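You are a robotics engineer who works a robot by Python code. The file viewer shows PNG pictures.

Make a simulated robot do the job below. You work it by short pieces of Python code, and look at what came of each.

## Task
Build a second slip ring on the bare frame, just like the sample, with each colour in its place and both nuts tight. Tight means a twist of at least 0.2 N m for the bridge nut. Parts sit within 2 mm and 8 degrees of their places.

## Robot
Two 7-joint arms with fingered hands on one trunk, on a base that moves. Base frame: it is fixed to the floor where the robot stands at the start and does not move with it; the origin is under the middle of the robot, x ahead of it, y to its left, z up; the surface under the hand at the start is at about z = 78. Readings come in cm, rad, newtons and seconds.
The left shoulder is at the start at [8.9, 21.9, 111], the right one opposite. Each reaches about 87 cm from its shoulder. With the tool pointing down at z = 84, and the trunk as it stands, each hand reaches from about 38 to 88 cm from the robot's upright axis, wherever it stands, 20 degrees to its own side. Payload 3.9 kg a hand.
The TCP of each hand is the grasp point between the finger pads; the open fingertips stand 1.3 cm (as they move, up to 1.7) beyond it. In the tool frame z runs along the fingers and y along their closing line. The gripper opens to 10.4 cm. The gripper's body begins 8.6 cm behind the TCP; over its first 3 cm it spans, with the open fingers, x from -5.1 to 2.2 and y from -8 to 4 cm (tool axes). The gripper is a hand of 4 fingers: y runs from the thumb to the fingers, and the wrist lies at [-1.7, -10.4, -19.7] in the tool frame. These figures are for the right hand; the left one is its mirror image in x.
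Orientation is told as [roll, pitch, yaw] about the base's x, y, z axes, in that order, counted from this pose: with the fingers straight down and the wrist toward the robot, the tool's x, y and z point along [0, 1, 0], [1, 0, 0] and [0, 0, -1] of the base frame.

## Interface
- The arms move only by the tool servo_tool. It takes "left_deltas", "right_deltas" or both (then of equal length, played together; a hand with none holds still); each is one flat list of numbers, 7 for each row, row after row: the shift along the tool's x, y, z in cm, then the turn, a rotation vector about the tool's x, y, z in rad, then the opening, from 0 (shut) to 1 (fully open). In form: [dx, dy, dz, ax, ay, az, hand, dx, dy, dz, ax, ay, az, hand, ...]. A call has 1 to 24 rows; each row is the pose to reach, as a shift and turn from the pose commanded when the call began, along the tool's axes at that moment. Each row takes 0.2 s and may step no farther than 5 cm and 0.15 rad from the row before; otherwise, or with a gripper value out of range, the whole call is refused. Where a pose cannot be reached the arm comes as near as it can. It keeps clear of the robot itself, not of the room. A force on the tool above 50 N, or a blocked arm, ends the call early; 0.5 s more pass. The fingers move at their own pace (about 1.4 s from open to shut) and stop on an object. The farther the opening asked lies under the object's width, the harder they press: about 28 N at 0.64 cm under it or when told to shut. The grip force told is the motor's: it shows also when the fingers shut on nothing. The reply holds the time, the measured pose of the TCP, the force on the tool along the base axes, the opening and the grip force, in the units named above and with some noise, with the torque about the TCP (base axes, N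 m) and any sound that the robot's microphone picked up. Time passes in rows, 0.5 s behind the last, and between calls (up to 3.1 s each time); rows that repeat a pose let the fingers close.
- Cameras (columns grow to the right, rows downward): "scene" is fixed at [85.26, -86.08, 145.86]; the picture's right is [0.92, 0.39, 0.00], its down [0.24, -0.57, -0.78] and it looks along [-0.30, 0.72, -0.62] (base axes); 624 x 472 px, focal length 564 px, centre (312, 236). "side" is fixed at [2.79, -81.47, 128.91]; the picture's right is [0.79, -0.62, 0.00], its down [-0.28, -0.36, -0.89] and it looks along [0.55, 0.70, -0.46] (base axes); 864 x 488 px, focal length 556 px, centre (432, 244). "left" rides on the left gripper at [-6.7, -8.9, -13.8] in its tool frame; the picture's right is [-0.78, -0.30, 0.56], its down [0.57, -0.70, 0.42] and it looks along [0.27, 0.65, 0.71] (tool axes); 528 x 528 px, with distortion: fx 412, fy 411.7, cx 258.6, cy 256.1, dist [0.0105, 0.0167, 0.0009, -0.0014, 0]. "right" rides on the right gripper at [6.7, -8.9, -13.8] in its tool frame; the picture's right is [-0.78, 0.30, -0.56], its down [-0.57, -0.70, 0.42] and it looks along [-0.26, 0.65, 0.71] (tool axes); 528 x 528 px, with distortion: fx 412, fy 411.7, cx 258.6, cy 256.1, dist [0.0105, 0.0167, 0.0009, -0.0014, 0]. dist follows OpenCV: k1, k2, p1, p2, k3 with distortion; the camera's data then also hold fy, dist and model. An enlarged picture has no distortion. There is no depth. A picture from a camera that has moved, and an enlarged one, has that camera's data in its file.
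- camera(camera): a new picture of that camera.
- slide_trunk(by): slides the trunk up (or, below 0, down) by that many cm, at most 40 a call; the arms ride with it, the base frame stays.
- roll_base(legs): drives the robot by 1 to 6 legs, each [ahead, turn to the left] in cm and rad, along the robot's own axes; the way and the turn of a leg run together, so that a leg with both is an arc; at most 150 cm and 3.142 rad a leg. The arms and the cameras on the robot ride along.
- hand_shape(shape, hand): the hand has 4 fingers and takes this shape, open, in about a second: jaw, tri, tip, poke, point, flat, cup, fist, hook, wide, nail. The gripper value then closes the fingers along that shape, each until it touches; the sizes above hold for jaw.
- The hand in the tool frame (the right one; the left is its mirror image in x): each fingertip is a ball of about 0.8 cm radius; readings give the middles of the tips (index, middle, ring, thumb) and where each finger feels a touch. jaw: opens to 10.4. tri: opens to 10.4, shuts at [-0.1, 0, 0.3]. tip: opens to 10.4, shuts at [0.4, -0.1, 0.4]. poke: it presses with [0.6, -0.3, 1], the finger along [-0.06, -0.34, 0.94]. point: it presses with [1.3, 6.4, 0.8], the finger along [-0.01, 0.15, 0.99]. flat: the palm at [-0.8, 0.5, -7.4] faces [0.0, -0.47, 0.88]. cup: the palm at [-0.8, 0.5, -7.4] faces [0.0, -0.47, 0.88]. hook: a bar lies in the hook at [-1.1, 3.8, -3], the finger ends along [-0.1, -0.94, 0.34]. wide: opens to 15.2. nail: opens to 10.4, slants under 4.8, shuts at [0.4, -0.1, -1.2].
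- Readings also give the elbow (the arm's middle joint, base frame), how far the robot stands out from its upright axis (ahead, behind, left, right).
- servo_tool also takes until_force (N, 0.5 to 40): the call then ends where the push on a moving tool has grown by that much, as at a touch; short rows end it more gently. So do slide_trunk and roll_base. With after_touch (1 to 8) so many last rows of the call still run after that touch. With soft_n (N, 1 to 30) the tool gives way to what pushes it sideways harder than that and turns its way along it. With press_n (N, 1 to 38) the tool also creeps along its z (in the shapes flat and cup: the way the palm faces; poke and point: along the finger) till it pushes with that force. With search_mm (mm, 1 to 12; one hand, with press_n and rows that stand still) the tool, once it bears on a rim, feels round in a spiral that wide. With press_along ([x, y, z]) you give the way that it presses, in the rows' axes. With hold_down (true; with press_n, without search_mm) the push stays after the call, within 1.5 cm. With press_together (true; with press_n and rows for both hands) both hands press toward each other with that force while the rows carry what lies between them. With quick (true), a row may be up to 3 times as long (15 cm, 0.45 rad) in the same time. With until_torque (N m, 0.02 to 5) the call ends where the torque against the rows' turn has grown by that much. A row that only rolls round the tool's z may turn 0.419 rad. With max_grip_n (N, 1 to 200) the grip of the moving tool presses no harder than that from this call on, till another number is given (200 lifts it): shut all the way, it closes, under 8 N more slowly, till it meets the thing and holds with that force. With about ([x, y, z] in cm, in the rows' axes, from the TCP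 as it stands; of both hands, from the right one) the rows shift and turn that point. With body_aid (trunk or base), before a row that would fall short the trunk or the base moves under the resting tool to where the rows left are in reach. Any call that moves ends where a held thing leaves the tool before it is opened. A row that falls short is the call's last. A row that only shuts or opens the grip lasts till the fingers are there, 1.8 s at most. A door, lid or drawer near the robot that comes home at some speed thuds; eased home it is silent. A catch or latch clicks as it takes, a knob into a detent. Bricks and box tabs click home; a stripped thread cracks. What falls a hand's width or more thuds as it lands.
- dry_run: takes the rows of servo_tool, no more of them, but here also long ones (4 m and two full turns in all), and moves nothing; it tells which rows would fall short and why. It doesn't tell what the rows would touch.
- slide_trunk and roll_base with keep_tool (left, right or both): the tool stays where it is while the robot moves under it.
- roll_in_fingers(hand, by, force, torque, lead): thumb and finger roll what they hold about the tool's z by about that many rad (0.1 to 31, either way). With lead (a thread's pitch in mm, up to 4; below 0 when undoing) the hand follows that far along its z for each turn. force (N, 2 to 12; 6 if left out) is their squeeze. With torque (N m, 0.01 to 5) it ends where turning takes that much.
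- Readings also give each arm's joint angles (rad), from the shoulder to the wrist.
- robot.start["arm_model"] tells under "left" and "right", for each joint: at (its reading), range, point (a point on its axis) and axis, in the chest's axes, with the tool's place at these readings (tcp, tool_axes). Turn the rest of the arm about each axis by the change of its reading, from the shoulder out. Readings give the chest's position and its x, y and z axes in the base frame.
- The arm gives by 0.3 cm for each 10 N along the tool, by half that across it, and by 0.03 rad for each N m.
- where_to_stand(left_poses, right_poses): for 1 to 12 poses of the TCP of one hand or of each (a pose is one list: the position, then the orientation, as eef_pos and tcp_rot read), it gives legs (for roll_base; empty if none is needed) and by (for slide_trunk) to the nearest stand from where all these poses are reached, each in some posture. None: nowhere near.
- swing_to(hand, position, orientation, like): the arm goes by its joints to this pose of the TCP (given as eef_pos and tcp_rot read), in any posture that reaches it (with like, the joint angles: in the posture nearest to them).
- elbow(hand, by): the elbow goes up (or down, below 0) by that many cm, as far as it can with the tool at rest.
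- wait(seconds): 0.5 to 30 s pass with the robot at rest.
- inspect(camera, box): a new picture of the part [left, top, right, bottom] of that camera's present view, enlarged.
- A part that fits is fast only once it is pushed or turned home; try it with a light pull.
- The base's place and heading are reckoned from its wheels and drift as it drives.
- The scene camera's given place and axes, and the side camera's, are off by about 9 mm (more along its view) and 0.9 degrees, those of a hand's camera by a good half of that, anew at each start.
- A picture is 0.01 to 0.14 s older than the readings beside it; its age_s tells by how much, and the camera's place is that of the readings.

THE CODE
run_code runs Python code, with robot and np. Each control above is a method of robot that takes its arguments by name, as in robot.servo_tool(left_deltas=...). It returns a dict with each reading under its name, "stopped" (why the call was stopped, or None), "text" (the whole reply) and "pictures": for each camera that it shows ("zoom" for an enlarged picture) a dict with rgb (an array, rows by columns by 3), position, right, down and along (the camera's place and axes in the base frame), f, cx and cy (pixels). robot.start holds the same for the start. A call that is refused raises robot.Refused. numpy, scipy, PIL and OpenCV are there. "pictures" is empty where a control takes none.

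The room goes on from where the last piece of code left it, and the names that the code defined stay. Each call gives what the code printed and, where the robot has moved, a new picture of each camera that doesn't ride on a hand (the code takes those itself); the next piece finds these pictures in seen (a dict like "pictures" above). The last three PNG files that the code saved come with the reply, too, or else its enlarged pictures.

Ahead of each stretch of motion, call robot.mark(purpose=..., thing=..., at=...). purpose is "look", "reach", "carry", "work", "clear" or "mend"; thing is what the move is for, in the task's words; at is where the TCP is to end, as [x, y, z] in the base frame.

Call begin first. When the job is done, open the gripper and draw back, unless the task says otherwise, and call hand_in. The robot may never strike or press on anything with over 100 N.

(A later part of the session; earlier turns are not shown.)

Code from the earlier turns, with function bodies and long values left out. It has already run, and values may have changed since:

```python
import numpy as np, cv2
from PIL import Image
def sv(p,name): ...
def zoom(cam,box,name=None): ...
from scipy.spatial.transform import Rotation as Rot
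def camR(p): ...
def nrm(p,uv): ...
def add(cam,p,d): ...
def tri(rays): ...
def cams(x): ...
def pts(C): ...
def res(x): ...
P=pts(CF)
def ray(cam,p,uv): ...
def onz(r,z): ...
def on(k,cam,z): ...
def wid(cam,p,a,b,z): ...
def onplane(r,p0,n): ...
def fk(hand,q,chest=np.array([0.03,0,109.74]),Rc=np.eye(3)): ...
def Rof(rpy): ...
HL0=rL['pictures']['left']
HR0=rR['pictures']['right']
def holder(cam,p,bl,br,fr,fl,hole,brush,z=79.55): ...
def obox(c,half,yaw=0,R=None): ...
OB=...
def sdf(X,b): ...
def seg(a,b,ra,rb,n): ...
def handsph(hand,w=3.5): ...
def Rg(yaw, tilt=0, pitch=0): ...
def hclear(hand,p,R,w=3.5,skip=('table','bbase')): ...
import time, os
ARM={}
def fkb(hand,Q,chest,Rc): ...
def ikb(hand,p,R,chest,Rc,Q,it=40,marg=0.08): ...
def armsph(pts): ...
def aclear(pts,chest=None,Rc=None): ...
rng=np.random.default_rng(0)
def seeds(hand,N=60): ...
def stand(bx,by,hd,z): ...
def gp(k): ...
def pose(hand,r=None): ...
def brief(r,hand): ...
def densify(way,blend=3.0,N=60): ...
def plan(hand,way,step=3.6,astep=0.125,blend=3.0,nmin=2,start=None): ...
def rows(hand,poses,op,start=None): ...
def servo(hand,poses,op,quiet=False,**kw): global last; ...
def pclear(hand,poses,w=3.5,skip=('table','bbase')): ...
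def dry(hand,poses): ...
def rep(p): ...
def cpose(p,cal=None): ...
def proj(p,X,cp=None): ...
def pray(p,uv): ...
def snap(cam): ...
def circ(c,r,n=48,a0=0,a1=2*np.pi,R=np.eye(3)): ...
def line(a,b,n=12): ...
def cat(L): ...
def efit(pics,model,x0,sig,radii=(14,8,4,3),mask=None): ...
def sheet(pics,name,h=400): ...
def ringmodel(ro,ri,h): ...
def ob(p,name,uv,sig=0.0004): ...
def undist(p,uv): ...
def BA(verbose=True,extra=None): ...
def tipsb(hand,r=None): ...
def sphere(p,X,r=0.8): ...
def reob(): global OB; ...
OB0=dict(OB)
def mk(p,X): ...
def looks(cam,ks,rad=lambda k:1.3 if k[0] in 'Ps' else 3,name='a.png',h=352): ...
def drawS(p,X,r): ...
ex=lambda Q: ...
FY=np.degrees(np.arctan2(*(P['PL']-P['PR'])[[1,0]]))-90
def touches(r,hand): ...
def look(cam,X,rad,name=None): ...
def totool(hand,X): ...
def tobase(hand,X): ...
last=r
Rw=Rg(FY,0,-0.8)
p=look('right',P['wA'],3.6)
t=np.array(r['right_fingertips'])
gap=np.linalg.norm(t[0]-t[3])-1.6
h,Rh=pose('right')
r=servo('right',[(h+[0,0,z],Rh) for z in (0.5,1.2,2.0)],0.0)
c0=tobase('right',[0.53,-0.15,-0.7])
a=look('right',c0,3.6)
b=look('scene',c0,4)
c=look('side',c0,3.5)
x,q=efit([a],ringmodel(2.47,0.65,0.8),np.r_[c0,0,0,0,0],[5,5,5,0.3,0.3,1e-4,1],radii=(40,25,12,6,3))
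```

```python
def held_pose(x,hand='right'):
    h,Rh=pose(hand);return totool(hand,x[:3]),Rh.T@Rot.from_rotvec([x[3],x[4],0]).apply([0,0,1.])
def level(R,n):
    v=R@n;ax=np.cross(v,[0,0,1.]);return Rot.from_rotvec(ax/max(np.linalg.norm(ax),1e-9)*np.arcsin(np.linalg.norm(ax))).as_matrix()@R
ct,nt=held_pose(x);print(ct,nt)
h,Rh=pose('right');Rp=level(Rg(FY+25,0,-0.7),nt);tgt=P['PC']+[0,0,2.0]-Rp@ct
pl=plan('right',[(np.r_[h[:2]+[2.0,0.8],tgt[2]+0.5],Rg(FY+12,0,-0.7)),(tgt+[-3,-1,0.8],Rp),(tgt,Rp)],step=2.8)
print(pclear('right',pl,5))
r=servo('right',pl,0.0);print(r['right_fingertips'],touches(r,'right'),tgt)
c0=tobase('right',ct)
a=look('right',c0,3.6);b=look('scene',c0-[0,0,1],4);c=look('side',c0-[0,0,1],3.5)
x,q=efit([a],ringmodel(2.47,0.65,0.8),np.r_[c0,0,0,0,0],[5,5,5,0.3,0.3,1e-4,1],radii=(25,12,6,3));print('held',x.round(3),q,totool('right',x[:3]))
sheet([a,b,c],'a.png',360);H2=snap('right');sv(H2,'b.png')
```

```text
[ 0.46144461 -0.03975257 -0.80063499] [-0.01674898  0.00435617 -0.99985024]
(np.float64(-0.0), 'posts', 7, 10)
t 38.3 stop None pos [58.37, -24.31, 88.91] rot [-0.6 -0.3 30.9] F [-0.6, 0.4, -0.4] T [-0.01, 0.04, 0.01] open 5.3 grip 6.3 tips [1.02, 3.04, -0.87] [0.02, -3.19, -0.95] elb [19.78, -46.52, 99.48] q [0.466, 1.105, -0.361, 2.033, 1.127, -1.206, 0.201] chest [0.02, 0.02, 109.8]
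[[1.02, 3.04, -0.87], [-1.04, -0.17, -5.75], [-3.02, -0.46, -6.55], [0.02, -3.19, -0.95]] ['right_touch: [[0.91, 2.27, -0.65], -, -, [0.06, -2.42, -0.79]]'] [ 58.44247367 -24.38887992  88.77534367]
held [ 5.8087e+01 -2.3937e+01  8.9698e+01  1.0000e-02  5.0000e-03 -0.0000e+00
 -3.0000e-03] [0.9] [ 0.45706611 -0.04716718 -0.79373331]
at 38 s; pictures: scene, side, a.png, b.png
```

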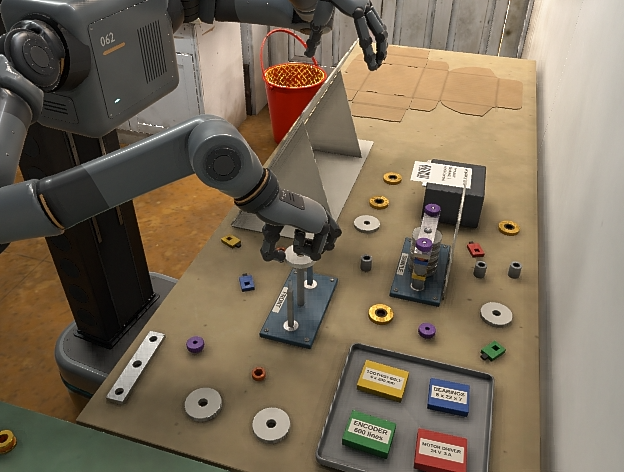

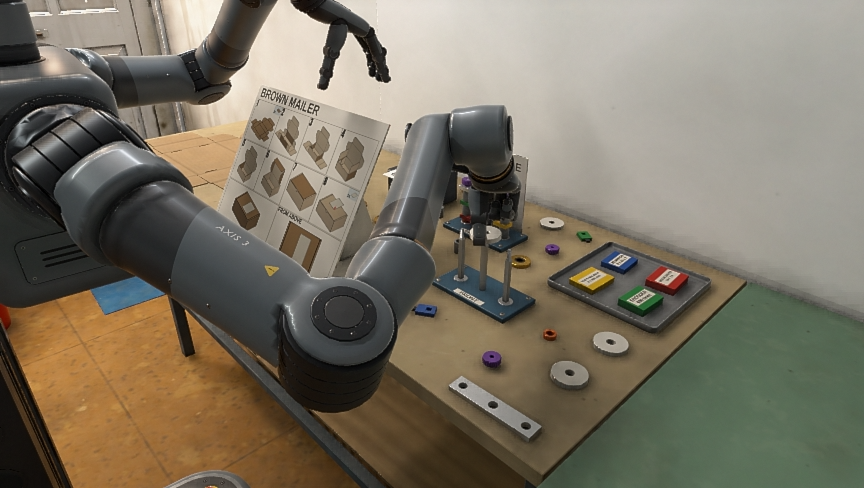

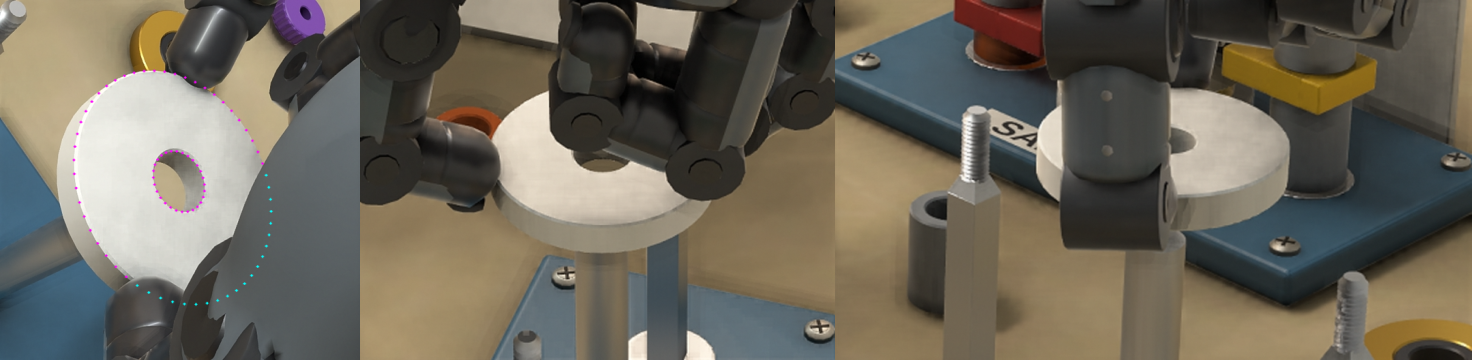

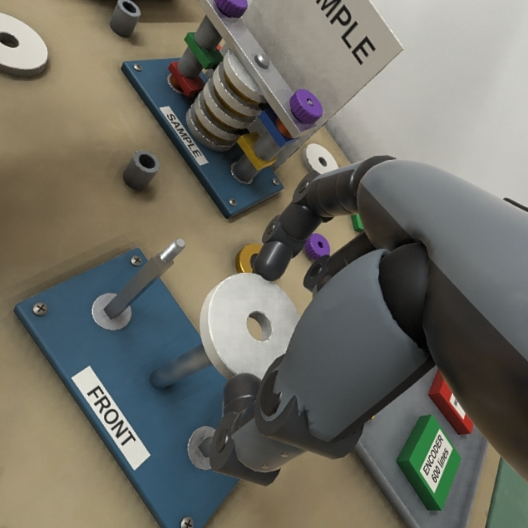

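```python
pk=looks('right',['PL','sFL','sBL','sFR','SFL','SFR','SR','g1'],rad=lambda k:1.3 if k[0] in 'Ps' else 2)
def cylmodel(r,z0,z1):
    def m(x,o):
        d=np.r_[x[:2]-o[:2],0];D=np.linalg.norm(d);d/=D;s=np.array([-d[1],d[0],0]);k=r/D;e=s*r*np.sqrt(1-k*k);c=np.r_[x[:2],0]-d*r*k
        return cat([line(c+e+[0,0,z0],c+e+[0,0,z1],14),line(c-e+[0,0,z0],c-e+[0,0,z1],14)])
    return m
fx=[look('scene',P['PC']-[0,0,1],4),look('side',P['PC']-[0,0,1],4)]
xs,q=efit(fx,cylmodel(0.6,83.5,86),P['PC'][:2],[5,5],radii=(10,6,3));print('shaft',xs.round(3),q,P['PC'])
fy=[dict(p) for p in fx]
xd,q=efit(fy,ringmodel(2.49,0.65,0.8),np.r_[x[:5],0,0],[5,5,5,0.01,0.01,1e-4,1],radii=(14,8,4,3));print('disc',xd.round(3),q)
hs=look('right',P['PC']-[0,0,5],4);xh,q=efit([hs],cylmodel(0.6,80,84),P['PC'][:2],[.01,.01],radii=(14,8,4));print('shaft hand',xh.round(3),q)
sheet(fx+fy+[hs],'b.png',380)
```

```text
PL [175.  174.7] 3623
sFL [164.9 178.3] 5018
sBL [174.8 174.4] 5586
sFR [170.9 323.3] 5198
SFL [171.  169.3] 5198
SFR [173.7 178.2] 4532
SR [176.8 174.6] 4185
g1 [174.7 173.8] 4030
shaft [ 58.178 -23.993] [1.0, 1.0] [ 58.16048451 -24.00446577  87.56795686]
disc [ 5.8224e+01 -2.3987e+01  8.9614e+01 -1.1000e-02 -1.0000e-03 -0.0000e+00
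  3.4000e-02] [0.76, 0.79]
shaft hand [ 58.162 -23.973] [0.0]
at 38 s; pictures: a.png, b.png
```

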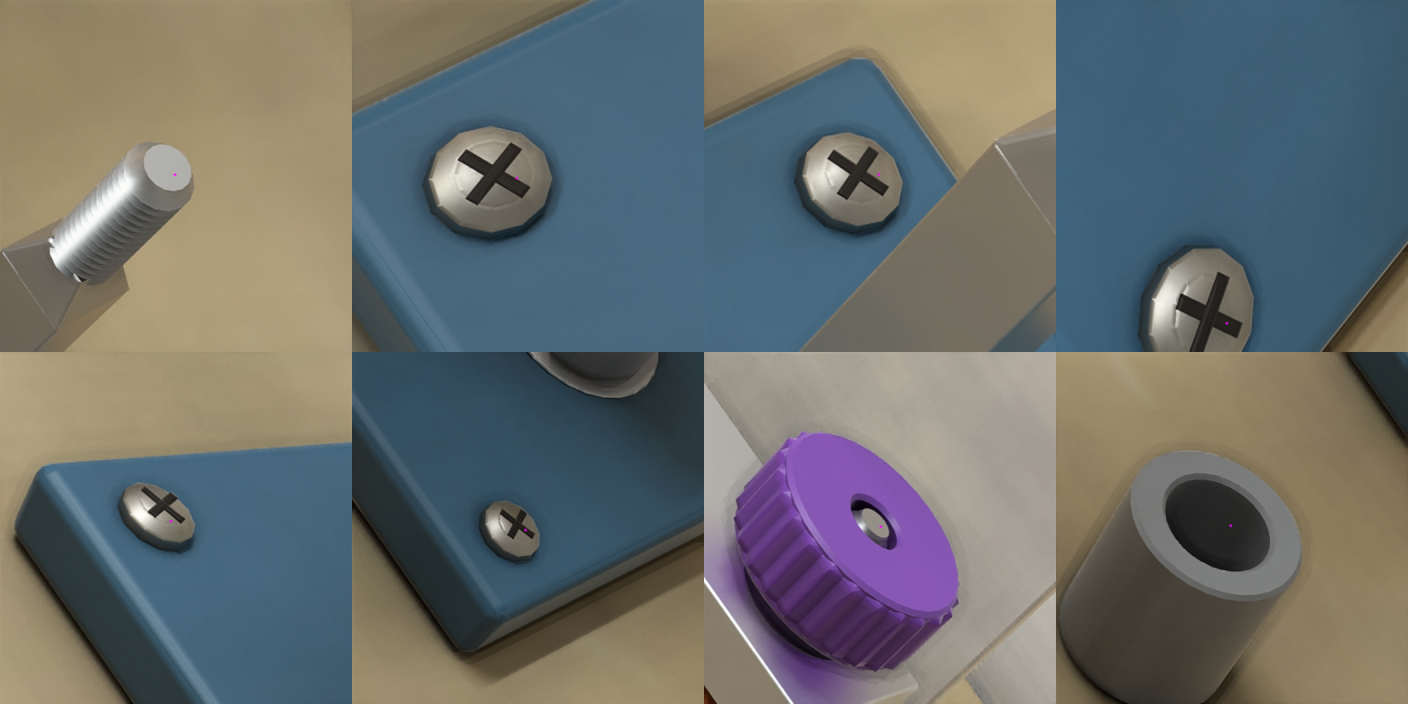

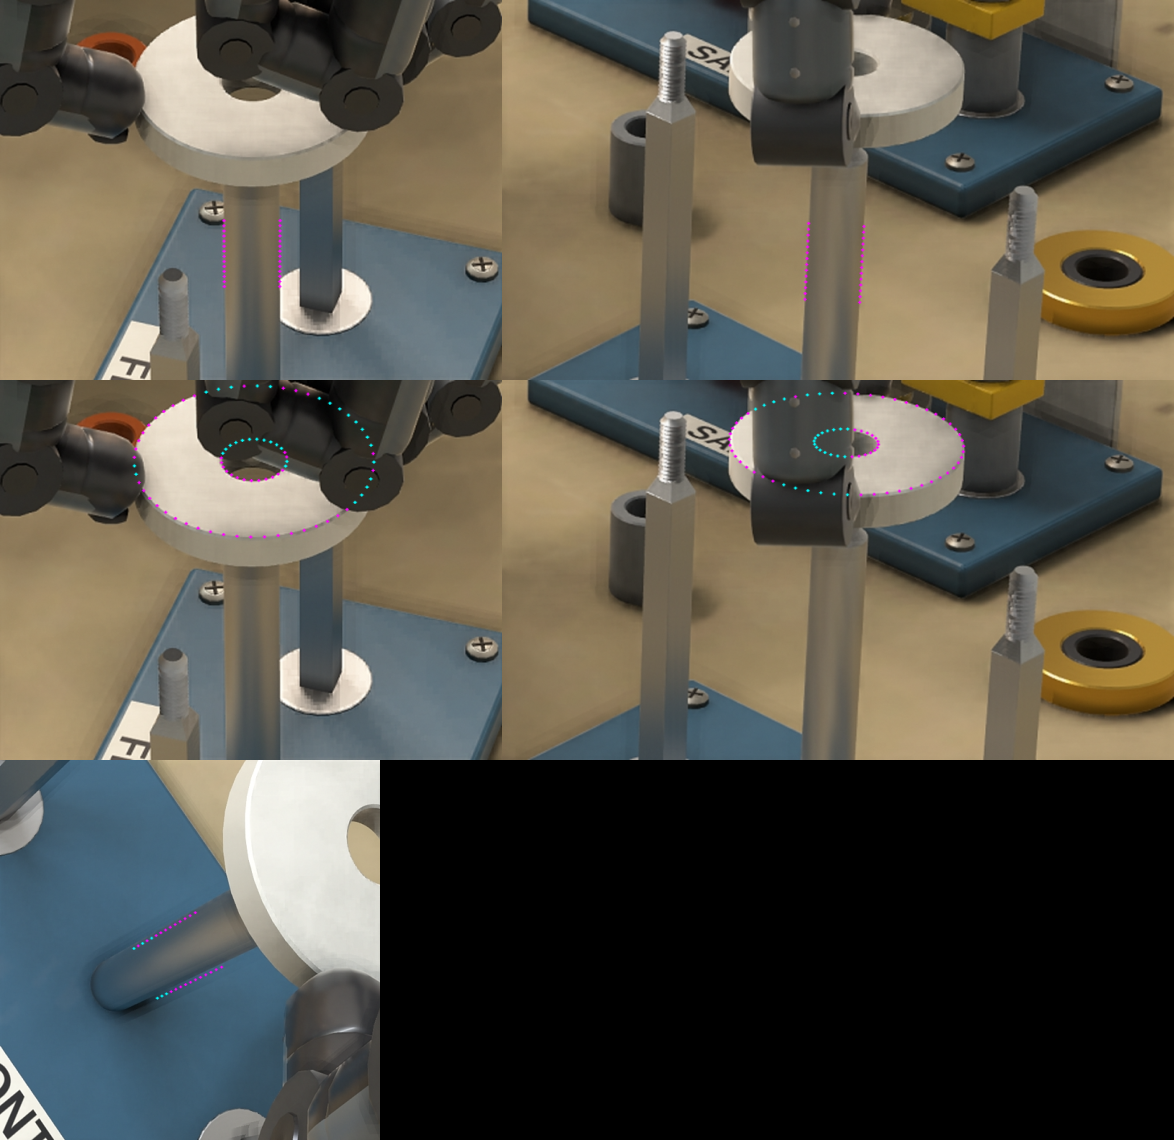

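```python
for k,uv in dict(PL=(167.5,167.5),sFL=(142,174),sBL=(154,173),sFR=(154,316),SFL=(163,152),SFR=(165,172),SR=(169,172),g1=(162,170)).items(): ob(pk[k],k,np.array(uv)*1.5,0.0008)
h,Rh=pose('right');d=np.r_[xs-xd[:2],0]
pl=[(h+d+[0,0,-z],Rh) for z in (0.5,1.0,1.4,1.8,2.3,2.8,3.3,3.8,4.3)]
r=servo('right',pl,0.0,until_force=2.0);print(r['right_fingertips'],touches(r,'right'))
c0=tobase('right',ct)
a=look('right',c0+[0,0,1],4.5);b=look('scene',c0+[0,0,1],5);c=look('side',c0+[0,0,1],4.5);sheet([a,b,c],'a.png',360)
```

```text
t 40.5 stop None pos [58.26, -24.33, 84.63] rot [-0.7 -0.4 31. ] F [0.0, -0.4, 1.0] T [-0.01, -0.01, 0.01] open 5.23 grip 6.0 tips [1.02, 3.04, -0.87] [0.09, -3.25, -1.01] elb [19.06, -46.25, 97.86] q [0.407, 1.072, -0.408, 2.011, 1.052, -1.129, 0.185] chest [0.01, 0.02, 109.8]
[[1.02, 3.04, -0.87], [-1.04, -0.17, -5.75], [-3.02, -0.46, -6.55], [0.09, -3.25, -1.01]] ['right_touch: [[0.98, 2.29, -0.68], -, -, [0.09, -2.47, -0.75]]']
at 41 s; pictures: scene, side, a.png
```

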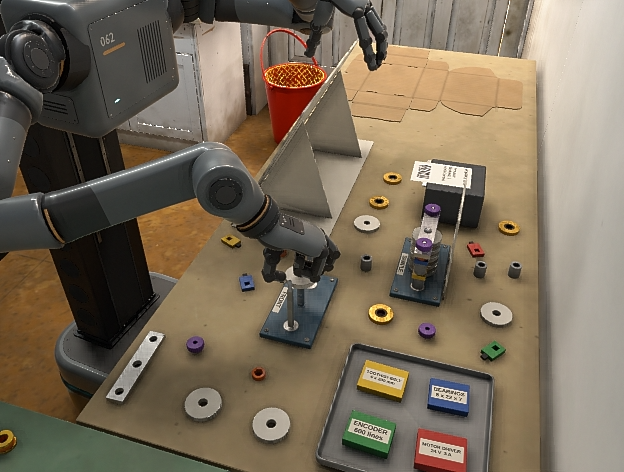

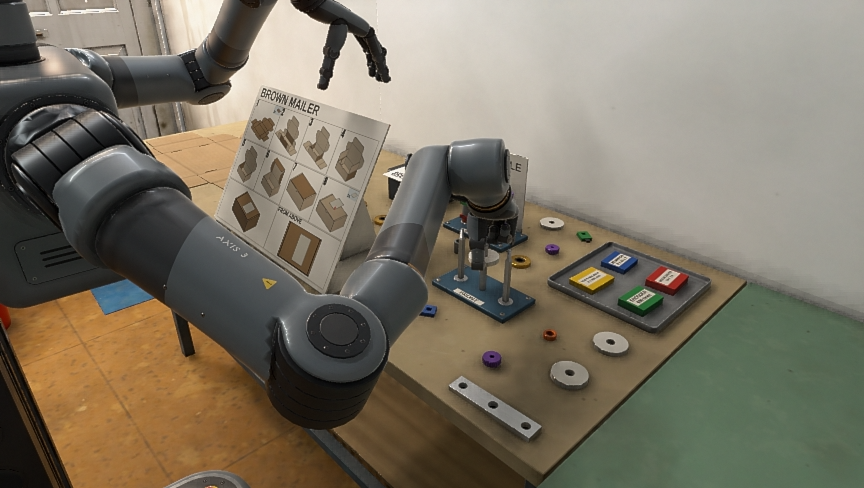

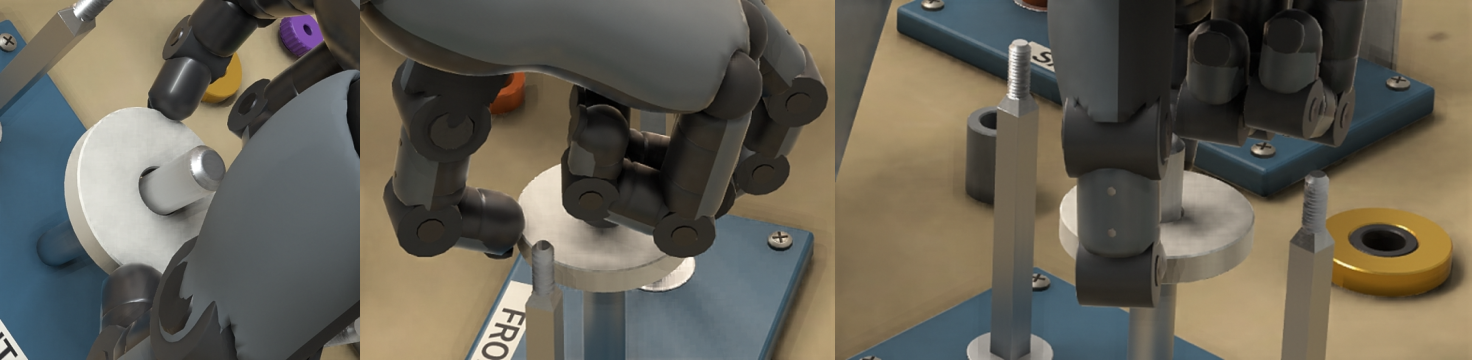

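```python
h,Rh=pose('right');sc=472/360
for n,uv,xx in [('thDIP',(431,230),-1.25),('thIP',(450,131),-1.45),('ringDIP',(591,201),-4.2),('ringPIP',(686,235),-4.5),('idxDIP',(763,174),0.0),('idxPIP',(799,104),0.0),('ringMCP',(736,95),-3.8)]:
    X=onplane(pray(b,((uv[0]-360)*sc,uv[1]*sc)),h+Rh@[xx,0,0],Rh[:,0]);print(n,totool('right',X).round(2))
def grid(p,pl_axis,val,rng1,rng2):
    im=np.ascontiguousarray(p['rgb']).copy();ax=[i for i in range(3) if i!=pl_axis]
    for u in rng1:
        for v in rng2:
            X=np.zeros(3);X[pl_axis]=val;X[ax[0]]=u;X[ax[1]]=v;q=proj(p,tobase('right',X));cv2.circle(im,(int(q[0]),int(q[1])),2,(0,255,0) if (u%4==0 and v%4==0) else (255,0,255),-1)
            if u%4==0 and v%4==0: cv2.putText(im,'%d,%d'%(u,v),(int(q[0])+3,int(q[1])-3),0,0.35,(255,255,0),1)
    return dict(rgb=im)
A=look('scene',tobase('right',[0,-5,-11]),15);B=look('side',tobase('right',[0,-5,-11]),15)
Image.fromarray(grid(A,0,-1.7,range(-16,9,2),range(-24,3,2))['rgb']).resize((1248,944),Image.LANCZOS).save('a.png')
Image.fromarray(grid(B,1,-8,range(-8,11,2),range(-24,3,2))['rgb'][:,200:664]).resize((928,976),Image.LANCZOS).save('b.png')
```

```text
thDIP [-1.25 -4.79 -2.04]
thIP [-1.45 -4.15 -5.6 ]
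ringDIP [-4.2  -0.75 -5.14]
ringPIP [-4.5   1.69 -3.95]
idxDIP [ 0.    4.5  -1.92]
idxPIP [ 0.    5.44 -4.32]
ringMCP [-3.8   3.05 -7.94]
at 41 s; pictures: a.png, b.png
```

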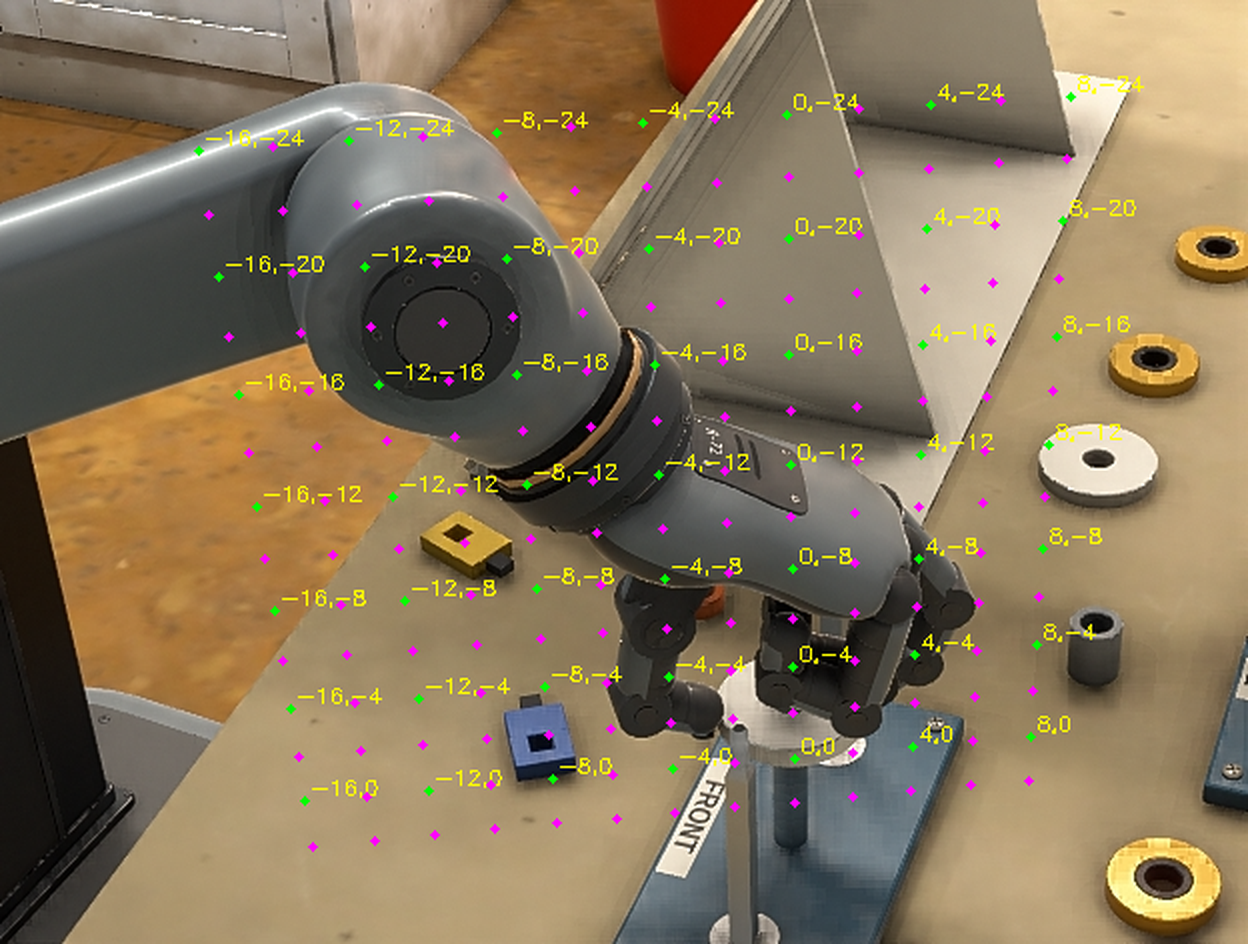

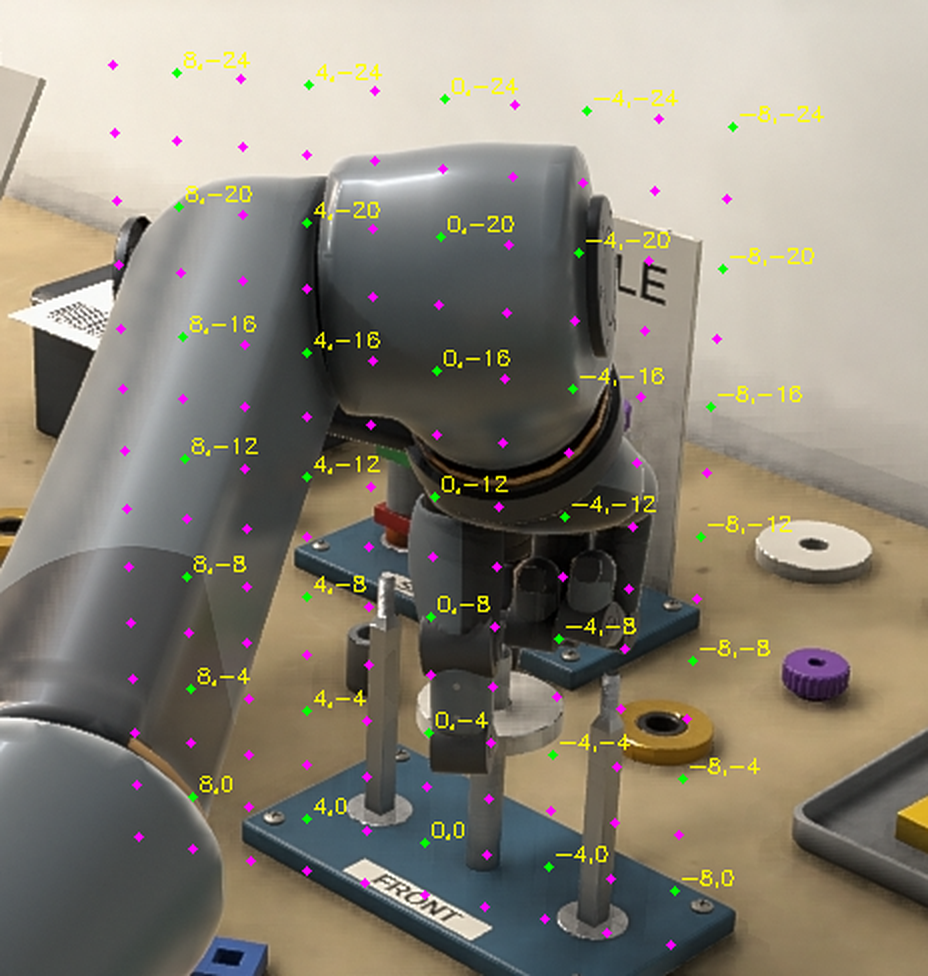

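```python
def handsph(hand,w=3.5):
    a=[0.9,w/2+0.7,-1.05];b=[1.0,w/2+2.25,-2.0];c=[1.2,w*0.3+4.1,-4.4];d=[1.2,3,-8.3]
    S=seg(a,b,0.85,1.15,3)+seg(b,c,1.15,1.2,3)+seg(c,d,1.2,1.2,4)
    a=[0,-w/2-0.9,-1.1];b=[0,-w/2-2.5,-2.1];c=[0,-w/4-3,-5.7];d=[0,-4.5,-9.5]
    S+=seg(a,b,0.9,1.35,3)+seg(b,c,1.35,1.55,4)+seg(c,d,1.55,1.8,3)
    S+=seg([-1.1,3,-8.3],[-1.1,2.3,-3.5],1.15,1.15,4)+seg([-1.1,2.3,-3.5],[-1.1,-0.1,-4.2],1.1,1.1,3)+[[-1.05,-0.2,-5.7,0.85]]
    S+=seg([-3.7,3,-8],[-3.5,1.8,-3.9],1.2,1.15,4)+seg([-3.5,1.8,-3.9],[-3.2,-0.6,-5.0],1.1,1.1,3)+[[-3,-0.5,-6.4,0.85]]
    for x in (-3.2,-1.4,0.3): S+=seg([x,1.8,-9.4],[x,-4.5,-11.5],1.9,2.0,5)
    S+=[[-1.7,-5.8,-13.6,3.4],[-1.7,-8,-16.6,3.5],[-1.7,-10.4,-19.7,4.1]]+seg([7.0,-9.6,-14.6],[1.5,-8,-14.5],1.9,0.9,4)
    S=np.array(S)
    if hand=='left': S[:,0]*=-1
    return S
x_,T_,pp,aa=fkb('right',np.array(last['right_joint angles']),np.array(last['chest position']),np.eye(3));SG={'right':np.sign(aa[0,5]@T_[0][:,0])}
zr=fkb('right',np.zeros(7),np.zeros(3),np.eye(3));zl=fkb('left',np.zeros(7),np.zeros(3),np.eye(3));print(zr[0],zl[0],zr[3][0,5],zl[3][0,5],zr[2][0].round(1))
SG['left']=np.sign((SG['right']*zr[3][0,5]*[1,-1,1])@zl[3][0,5]);print(SG)
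def ikb(hand,p,R,chest,Rc,Q,it=30,marg=0.08):
    m=ARM[hand];Q=Q.copy()
    for _ in range(it):
        x,T,pts,axs=fkb(hand,Q,chest,Rc)
        e=np.c_[(p-x)/25,Rot.from_matrix(R@T.transpose(0,2,1)).as_rotvec()]
        J=np.concatenate([np.cross(axs,x[:,None]-pts)/25,axs],2).transpose(0,2,1)
        dq=np.einsum('nij,ni->nj',J,np.linalg.solve(J@J.transpose(0,2,1)+0.002*np.eye(6),e[...,None])[...,0])
        dq*=np.minimum(1,0.5/(np.abs(dq).max(1)+1e-9))[:,None]
        Q=np.clip(Q+dq,m['lo']+marg,m['hi']-marg)
    x,T,pts,axs=fkb(hand,Q,chest,Rc)
    ok=(np.linalg.norm(p-x,axis=1)<0.1)&(np.linalg.norm(Rot.from_matrix(R@T.transpose(0,2,1)).as_rotvec(),axis=1)<0.01)
    return Q[ok],pts[ok],axs[ok]
def armsph(hand,pts,axs):
    o=SG[hand]*axs[:,5];f0=pts[:,4];f1=f0+(pts[:,5]-f0)*0.3+o*1.0;f2=pts[:,5]+o*5.3;out=[];r=[]
    for a,b,ra,rb,n in [(pts[:,2],pts[:,3],5.3,6.0,4),(pts[:,3],f0,6.0,4.5,3),(f1,f2,4.0,3.5,7),(pts[:,5]+o*2,pts[:,5]-o*0.8,4,4,2)]:
        for t in np.linspace(0,1,n): out.append(a*(1-t)+b*t);r.append(ra*(1-t)+rb*t)
    return np.stack(out,1),np.array(r)
def aclear(hand,pts,axs,chest=None,Rc=None):
    X,r=armsph(hand,pts,axs);d=np.min([(sdf(X,b)-r).min(1) for b in OB.values()],0)
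    if chest is not None: d=np.minimum(d,(sdf(X[:,3:],(chest+Rc@np.array([2,0,-4]),np.array([10,13,12]),Rc))-r[3:]).min(1)+2)
    return d
X,r_=armsph('right',pp,aa);S=handsph('right',4.6);Xh=tobase('right',S[:,:3])
xl,Tl,pl_,al=fkb('left',np.array(last['left_joint angles']),np.array(last['chest position']),np.eye(3));XL,_=armsph('left',pl_,al)
XX=np.r_[X[0],Xh,XL[0]];RR=np.r_[r_,S[:,3],r_]
sheet([drawS(dict(seen['scene'],cam='scene'),XX,RR),drawS(dict(seen['side'],cam='side'),XX,RR)],'a.png',472)
```

```text
[[  3.50331581 -26.78131821 -84.97504818]] [[  3.50167328  26.79209063 -84.97355851]] [ 1.60738559e-04 -9.99999973e-01  1.66374866e-04] [-1.38970481e-04 -9.99999983e-01  1.20316867e-04] [[  7.  -15.3   0. ]
 [  7.  -22.3   0. ]
 [  7.  -22.3  -8.7]
 [ 10.  -22.3 -28.9]
 [  7.  -22.3 -39.8]
 [  7.  -28.5 -63. ]
 [  7.  -28.5 -68.5]]
{'right': np.float64(-1.0), 'left': np.float64(1.0)}
at 41 s; pictures: a.png
```

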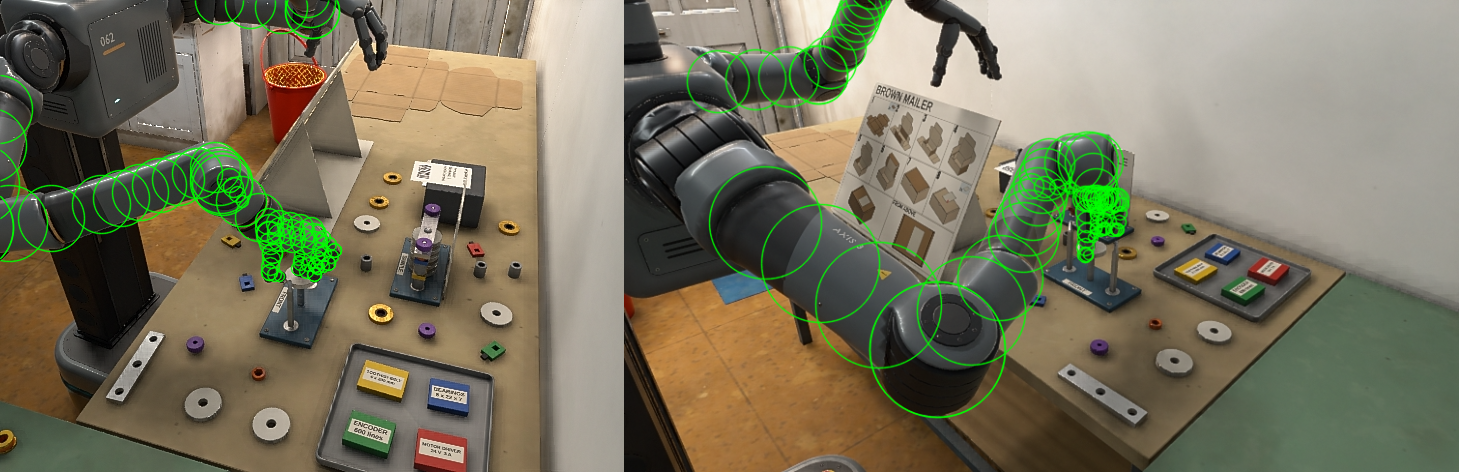

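```python
import itertools
def drawB(p,keys=None,sc=2):
    im=cv2.resize(p['rgb'],None,fx=sc,fy=sc,interpolation=cv2.INTER_CUBIC);o,Rc=cpose(p)
    for k,(c,hh,R) in OB.items():
        if keys and k not in keys: continue
        V=np.array(list(itertools.product([-1,1],repeat=3)))
        for i in range(8):
            for j in range(i):
                if np.abs(V[i]-V[j]).sum()==2:
                    X=c+(np.linspace(V[i],V[j],20)*hh)@R.T;X=X[(X-o)@Rc[:,2]>3]
                    if len(X)>1: cv2.polylines(im,[(proj(p,X)*sc).astype(np.int32)],False,(0,255,0),1,cv2.LINE_AA)
    return im
ks=[k for k in OB if k!='wall']
Image.fromarray(drawB(dict(robot.start['pictures']['scene'],cam='scene'),ks)).save('a.png')
Image.fromarray(drawB(HL0,ks)).save('b.png')
print({k:v[0].round(1) for k,v in OB.items()})
```

```text
{'board': array([41.9, 12.8, 91.3]), 'bbase': array([43.8, 13.1, 78.3]), 'tri1a': array([47.6,  0.6, 82.3]), 'tri1b': array([47.6,  0.6, 90.3]), 'tri1c': array([47.6,  0.6, 96.3]), 'tri2a': array([45. , 25.9, 82.3]), 'tri2b': array([45. , 25.9, 90.3]), 'sign': array([78.5, -6.7, 86.2]), 'sample': array([74. , -7.1, 83.2]), 'sstack': array([74. , -7.1, 82.2]), 'splate': array([74. , -7.1, 78.5]), 'box': array([74.8, 15.2, 81.8]), 'label': array([68.4, 14.4, 85.3]), 'wall': array([99.6, -6.1, 99.2]), 'tray': array([ 79.6, -37.9,  78.8]), 'posts': array([ 58.2, -23.9,  83.2]), 'table': array([62.8, 21.4, 76. ])}
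at 41 s; pictures: a.png, b.png
```

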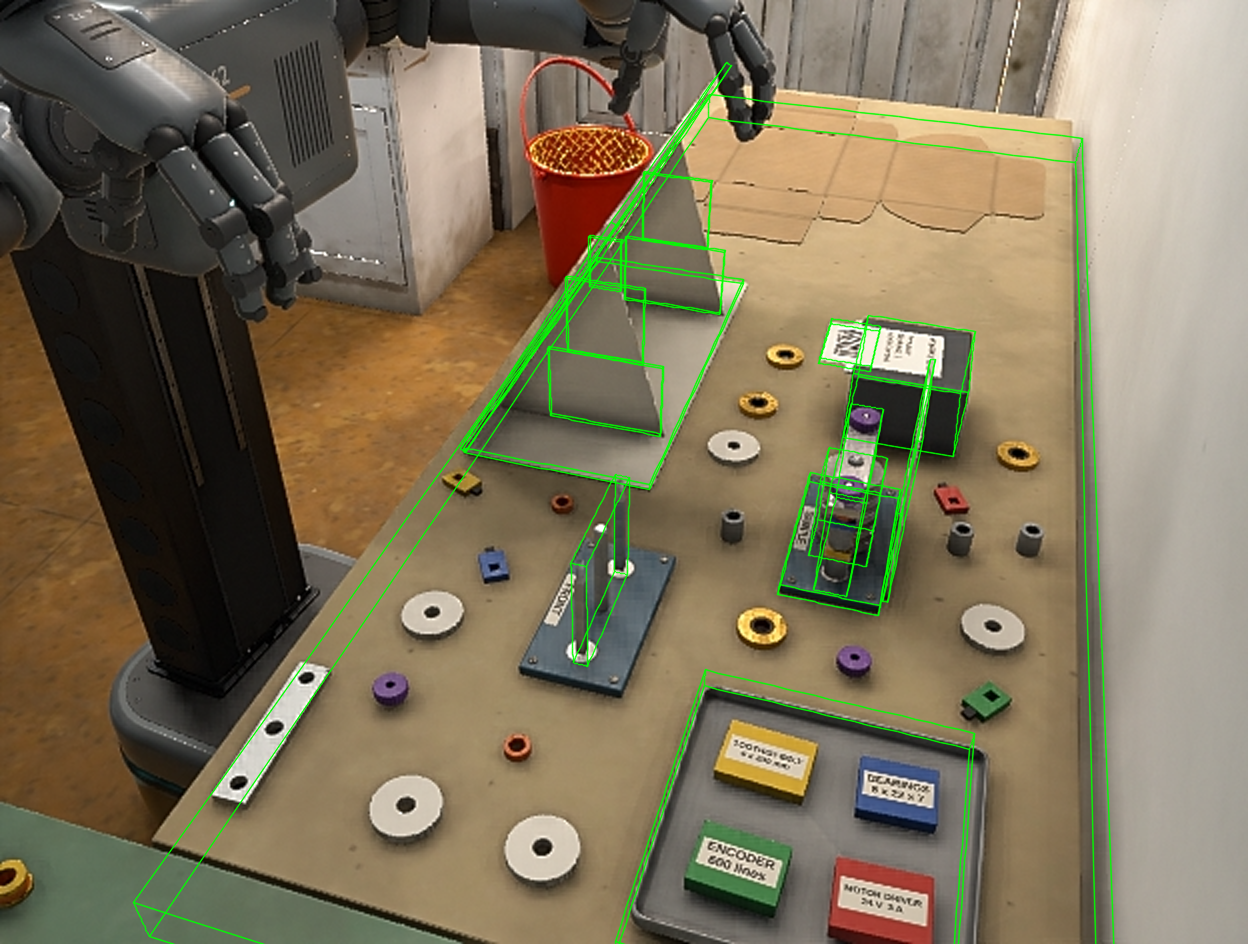

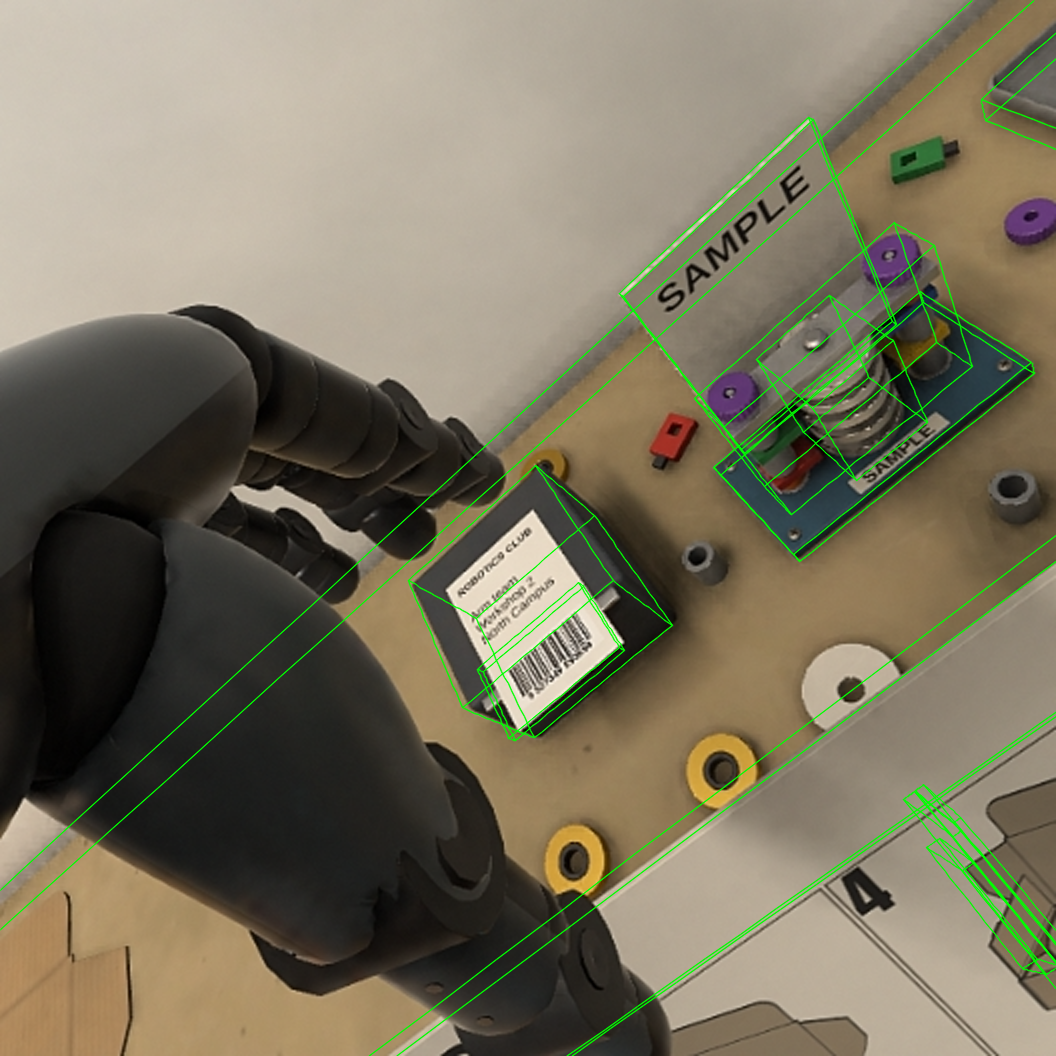

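```python
c,hh,R=OB0['wall'];OB0['wall']=(c+[0.3,0,0],hh,R)
c,hh,R=OB0['box'];OB0['box']=(c+[0,-0.2,0],hh+[0.1,0.1,0],R)
OB0['tray']=obox([80.5,-40,79.6],[10.3,11.5,0.9],5.3)
TF=reob();TZ=78.04
DIR={k:v+FY-5.6 for k,v in dict(red=120.8,yellow=-17.6,green=-122.3,blue=126.6).items()}
W=dict(wB=5.6,wC=5.6,wD=5.6,wE=5.6,b1=4.8,b2=4.8,b3=4.8,b4=4.8,g1=3,g2=3,g3=3,g4=3,o1=3,o2=3,red=3.2,yellow=3.2,green=3.2,blue=3.2,p1=3.6,p2=3.6)
def isg(k): return k[0]=='g' and k!='green'
def gpose(hand,k,yaw,tilt=0,pitch=0,along=0.4):
    p=P[k].copy();p[2]=TZ+(1.7 if isg(k) else 1.0)
    if k in DIR: p+=along*np.array([np.cos(np.radians(DIR[k])),np.sin(np.radians(DIR[k])),0])
    R=Rg(yaw,tilt,pitch);return p-R@[0.45*(1 if hand=='right' else -1),-0.15,-1.1],R
CAND={}
for k in ['wD','wE','b1','b2','b3','b4','g2','g3','g4','o1']:
    for h in ['right','left']:
        L=[]
        for y in (range(-70,141,10) if h=='right' else range(-140,71,10)):
            opts=[(t,pp) for t in (-25,-12,0,12,25) for pp in (0,12)] if isg(k) else [(0,0)]
            c,t,pp=max((hclear(h,*gpose(h,k,y,t,pp),W[k])[0]-0.01*(abs(t)+pp),t,pp) for t,pp in opts)
            if c>0.3: L.append((y,t,pp,round(c,1)))
        CAND[k,h]=L;print(k,h[0],' '.join('%d%s:%.1f'%(y,'(%d,%d)'%(t,pp) if t or pp else '',c) for y,t,pp,c in L))
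for k in ['red','yellow','green']:
    for base in (DIR[k]-90,DIR[k]+90):
        for h in ['right','left']:
            y0=(base-(12 if h=='right' else -12)+180)%360-180
            print(k,h,round(y0),[max((round(hclear(h,*gpose(h,k,y0+dy,t,0,al),3.2)[0],1),dy,al) for dy in (-8,0,8) for al in (0,0.5,1.1)) for t in (-15,-8,0,8,15)].__repr__().replace('np.float64',''))
```

```text
wD r -70:2.3 -60:2.1 -50:1.1 60:1.7 70:3.6 80:4.4 90:4.0 100:3.6 110:3.5 120:3.7 130:3.1 140:2.7
wD l -140:2.2 -130:3.2 -120:3.9 -110:3.8 -100:3.7 -90:3.8 -80:3.6 -70:3.6 -60:3.8 -50:2.0 60:0.8 70:2.0
wE r -70:0.9 40:0.9 50:1.2 60:1.2 70:1.3 80:1.5 90:1.8 100:0.7
wE l 50:1.1 60:1.9 70:2.5
b1 r -70:1.7 -60:1.1 -50:0.6 50:0.5 60:0.9 70:1.0 80:1.2 90:1.3 100:1.5 110:1.5 120:0.9
b1 l -140:1.3 -130:1.2 -120:1.1 -110:0.9 -100:0.3 -50:0.8 -40:0.9 -30:0.6 0:0.4 40:0.7 50:1.4 60:2.3 70:3.5
b2 r -70:3.6 -60:2.9 -50:1.7 -40:0.7 100:0.6 110:1.2 120:1.4 130:1.5 140:1.6
b2 l -130:0.6 -120:1.1 -110:1.4 -100:1.4 -90:1.2 -80:0.9 -70:0.4 70:0.9
b3 r -70:0.9 -60:1.6 -50:2.4 -40:2.8 -30:2.6 -20:2.6 -10:2.6 0:2.8 10:2.9 20:2.1 30:1.4 40:0.7 100:0.4 110:1.0 120:0.7 130:0.8 140:1.1
b3 l -50:0.6 -40:1.1 -30:1.4 -20:1.5 -10:1.4 0:1.1 10:0.8 20:0.7 30:1.1 40:1.6 50:0.9 60:0.4
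b4 r -60:1.3 -50:1.3 -40:0.6 90:0.5
b4 l -80:0.6 50:0.5 60:1.1 70:1.3
g2 r -70(-12,12):1.0 -60(-25,0):1.9 -50(-25,12):1.7 -40(-25,12):1.2 -30(-25,12):0.7 -20(-25,12):0.3 110:0.7 120:0.8
g2 l -110(0,12):0.5 -100:1.7 -90:2.6 -80:3.0 -70(-12,0):2.7 -60(-12,0):1.9 -50(-25,0):1.9 -40(-25,0):1.1 -30(-25,0):0.7 -20(-25,0):0.4 40(25,12):0.5 50(25,12):1.0 60(25,12):1.5 70(25,0):1.8
g3 r -70(12,0):2.0 -60:1.1 -50:0.5 110(-12,12):1.0 120(-25,0):2.0 130(-25,12):1.8 140(-25,12):1.3
g3 l -130(25,12):0.9 -120(25,12):1.7 -110(25,12):2.2 -100(25,12):1.9 -90(25,0):1.6 -80(25,0):1.3 -70(25,0):1.0 60:0.4 70:1.1
g4 r -20(-12,0):0.6 -10(-12,0):0.7 0(-12,0):0.9 10(-12,0):0.3 20(0,12):0.3
g4 l 
o1 r -10:0.8 0:2.1 10:2.9 20:3.4 30:3.7 40:4.0 50:4.2 60:4.1 70:3.7 80:3.1 90:2.5 100:2.2 110:1.6 120:1.4 130:1.5 140:2.0
o1 l -140:0.6 20:0.3 30:0.9 40:1.5 50:1.7 60:1.9 70:1.9
red right 19 [((-0.0), -8, 1.1), ((-1.3), -8, 1.1), ((-2.2), -8, 1.1), ((-2.3), -8, 1.1), ((-2.4), -8, 1.1)]
red left 43 [((-0.3), -8, 0), ((-0.3), -8, 1.1), ((-1.0), -8, 1.1), ((-2.1), -8, 1.1), ((-3.0), 0, 0)]
red right -161 [((-2.2), -8, 1.1), ((-1.5), 8, 1.1), ((-0.8), 8, 1.1), ((-0.1), 8, 1.1), ((-0.2), 8, 1.1)]
red left -137 [((-3.9), 8, 1.1), ((-2.3), 8, 1.1), ((-1.1), 8, 1.1), ((-0.0), 0, 1.1), ((-0.1), 0, 1.1)]
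yellow right -119 [((-2.3), 8, 0), ((-1.0), 8, 0.5), ((-0.8), 8, 1.1), ((-1.0), 0, 0.5), ((-1.2), -8, 1.1)]
yellow left -95 [((-2.7), -8, 1.1), ((-2.3), 8, 0), ((-1.2), 0, 0), ((-0.6), 8, 0.5), ((-0.4), 8, 1.1)]
yellow right 61 [((-0.7), -8, 1.1), ((-0.2), -8, 1.1), ((0.4), -8, 1.1), ((1.1), -8, 1.1), ((1.8), -8, 1.1)]
yellow left 85 [((-0.7), -8, 1.1), ((-0.3), -8, 1.1), ((0.3), -8, 1.1), ((0.7), -8, 1.1), ((0.9), -8, 1.1)]
green right 136 [((0.8), -8, 1.1), ((-1.1), -8, 1.1), ((-3.4), -8, 1.1), ((-5.5), -8, 1.1), ((-7.4), -8, 1.1)]
green left 160 [((-3.3), -8, 1.1), ((-4.3), -8, 1.1), ((-5.2), 8, 1.1), ((-6.0), 8, 1.1), ((-6.5), -8, 0.5)]
green right -44 [((2.0), -8, 0.5), ((0.8), -8, 0), ((1.0), 8, 1.1), ((0.7), 8, 0), ((0.6), -8, 0)]
green left -20 [((0.3), -8, 0), ((-0.2), -8, 0), ((1.3), 8, 1.1), ((2.3), 0, 1.1), ((2.6), 0, 1.1)]
at 41 s; pictures: none, as the robot has not moved
```

```python
S1n=dict(seen['side'],cam='side')
foot=onz(pray(S1n,(186,355)),0);print('leg foot',foot)
tn_=np.array([np.cos(np.radians(FY)),np.sin(np.radians(FY)),0])
print('leg depth',foot@tn_,'table edge',TF([39.15,-56.4,78.8])@tn_,TF([35.14,-5.74,78.8])@tn_)
for uv in [(172,290),(215,340),(305,420),(368,487)]: print(onplane(pray(S1n,uv),foot,tn_).round(1))
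print('right leg',onplane(pray(HR0,undist(HR0,(105,520))),foot,tn_))
def ikm(hand,p,R,Q,it=22,marg=0.1):
    m=ARM[hand];Q=Q.copy();z=np.zeros(3);I=np.eye(3)
    for _ in range(it):
        x,T,pts,axs=fkb(hand,Q,z,I);E=R@T.transpose(0,2,1)
        w=0.5*np.c_[E[:,2,1]-E[:,1,2],E[:,0,2]-E[:,2,0],E[:,1,0]-E[:,0,1]];s=np.linalg.norm(w,axis=1)+1e-9;ang=np.arctan2(s,(np.trace(E,axis1=1,axis2=2)-1)/2)
        e=np.c_[(p-x)/25,w*(ang/s)[:,None]]
        J=np.concatenate([np.cross(axs,x[:,None]-pts)/25,axs],2).transpose(0,2,1)
        dq=np.einsum('nij,ni->nj',J,np.linalg.solve(J@J.transpose(0,2,1)+0.002*np.eye(6),e[...,None])[...,0])
        dq*=np.minimum(1,0.6/(np.abs(dq).max(1)+1e-9))[:,None];Q=np.clip(Q+dq,m['lo']+marg,m['hi']-marg)
    return Q,pts,axs,(np.linalg.norm(e[:,:3],axis=1)<0.006)&(ang<0.01)
def reach(hand,p,R,ST,ns=8):
    # ST rows: x,y,heading,z ; gives the best arm clearance for each
    Rc=Rot.from_euler('z',ST[:,2:3],degrees=True).as_matrix();ch=ST[:,[0,1,3]].astype(float)
    pl_=np.einsum('nji,nj->ni',Rc,p-ch);Rl=Rc.transpose(0,2,1)@R;m=1 if hand=='right' else -1
    wr=pl_+Rl@np.array([-1.7*m,-10.4,-19.7]);d=np.linalg.norm(wr-[7,-22.3*m,0],axis=1);I=np.where((d<63.3)&(d>22))[0]
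    out=np.full(len(ST),-9.);Qb=np.zeros((len(ST),7))
    if len(I)==0: return out,Qb
    II=np.repeat(I,ns);Q=np.array([0.8,0.9,0,1.2,0.6,-0.8,0.3])+rng.normal(0,1,(len(II),7))*[0.4,0.5,1.0,0.2,1.0,0.4,0.6]
    if hand=='left': Q=Q*MIR
    Q,pts,axs,ok=ikm(hand,pl_[II],Rl[II],np.clip(Q,ARM[hand]['lo']+.1,ARM[hand]['hi']-.1))
    if not ok.any(): return out,Qb
    Q,pts,axs,II=Q[ok],pts[ok],axs[ok],II[ok]
    X,r=armsph(hand,pts,axs);cs=(sdf(X[:,3:],(np.array([2,0,-4]),np.array([10,13,12]),np.eye(3)))-r[3:]).min(1)+2
    X=np.einsum('nij,nkj->nki',Rc[II],X)+ch[II][:,None];c=np.minimum(cs,np.min([(sdf(X,b)-r).min(1) for b in OB.values()],0))
    for j in np.argsort(c): out[II[j]]=c[j];Qb[II[j]]=Q[j]
    return out,Qb
MIR=np.array([np.sign((zr[3][0,i]*[-1,1,-1])@zl[3][0,i]) for i in range(7)]);print(MIR)
t0=time.time();ST=np.array([[x,y,hd,z] for x in (12,) for y in (-12,-4,4,12) for hd in (-45,-20,6,30,60,90) for z in (105,115,125,135)])
o,_=reach('right',*gpose('right','b1',90),ST);print(time.time()-t0,(o>0).sum(),o.max())
```

```text
leg foot [30.17370842 99.22944937  0.        ]
leg depth 40.47171519573542 table edge 32.918404180407414 33.54872223617807
[30.5 96.4 29. ]
[33.8 65.1 25.7]
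[39.2 14.6 30.2]
[41.7 -9.6 28.8]
right leg [  51.44984037 -101.36083925 -103.36818124]
[1. 1. 1. 1. 1. 1. 1.]
0.2095015048980713 48 8.590609302576576
at 41 s; pictures: none, as the robot has not moved
```

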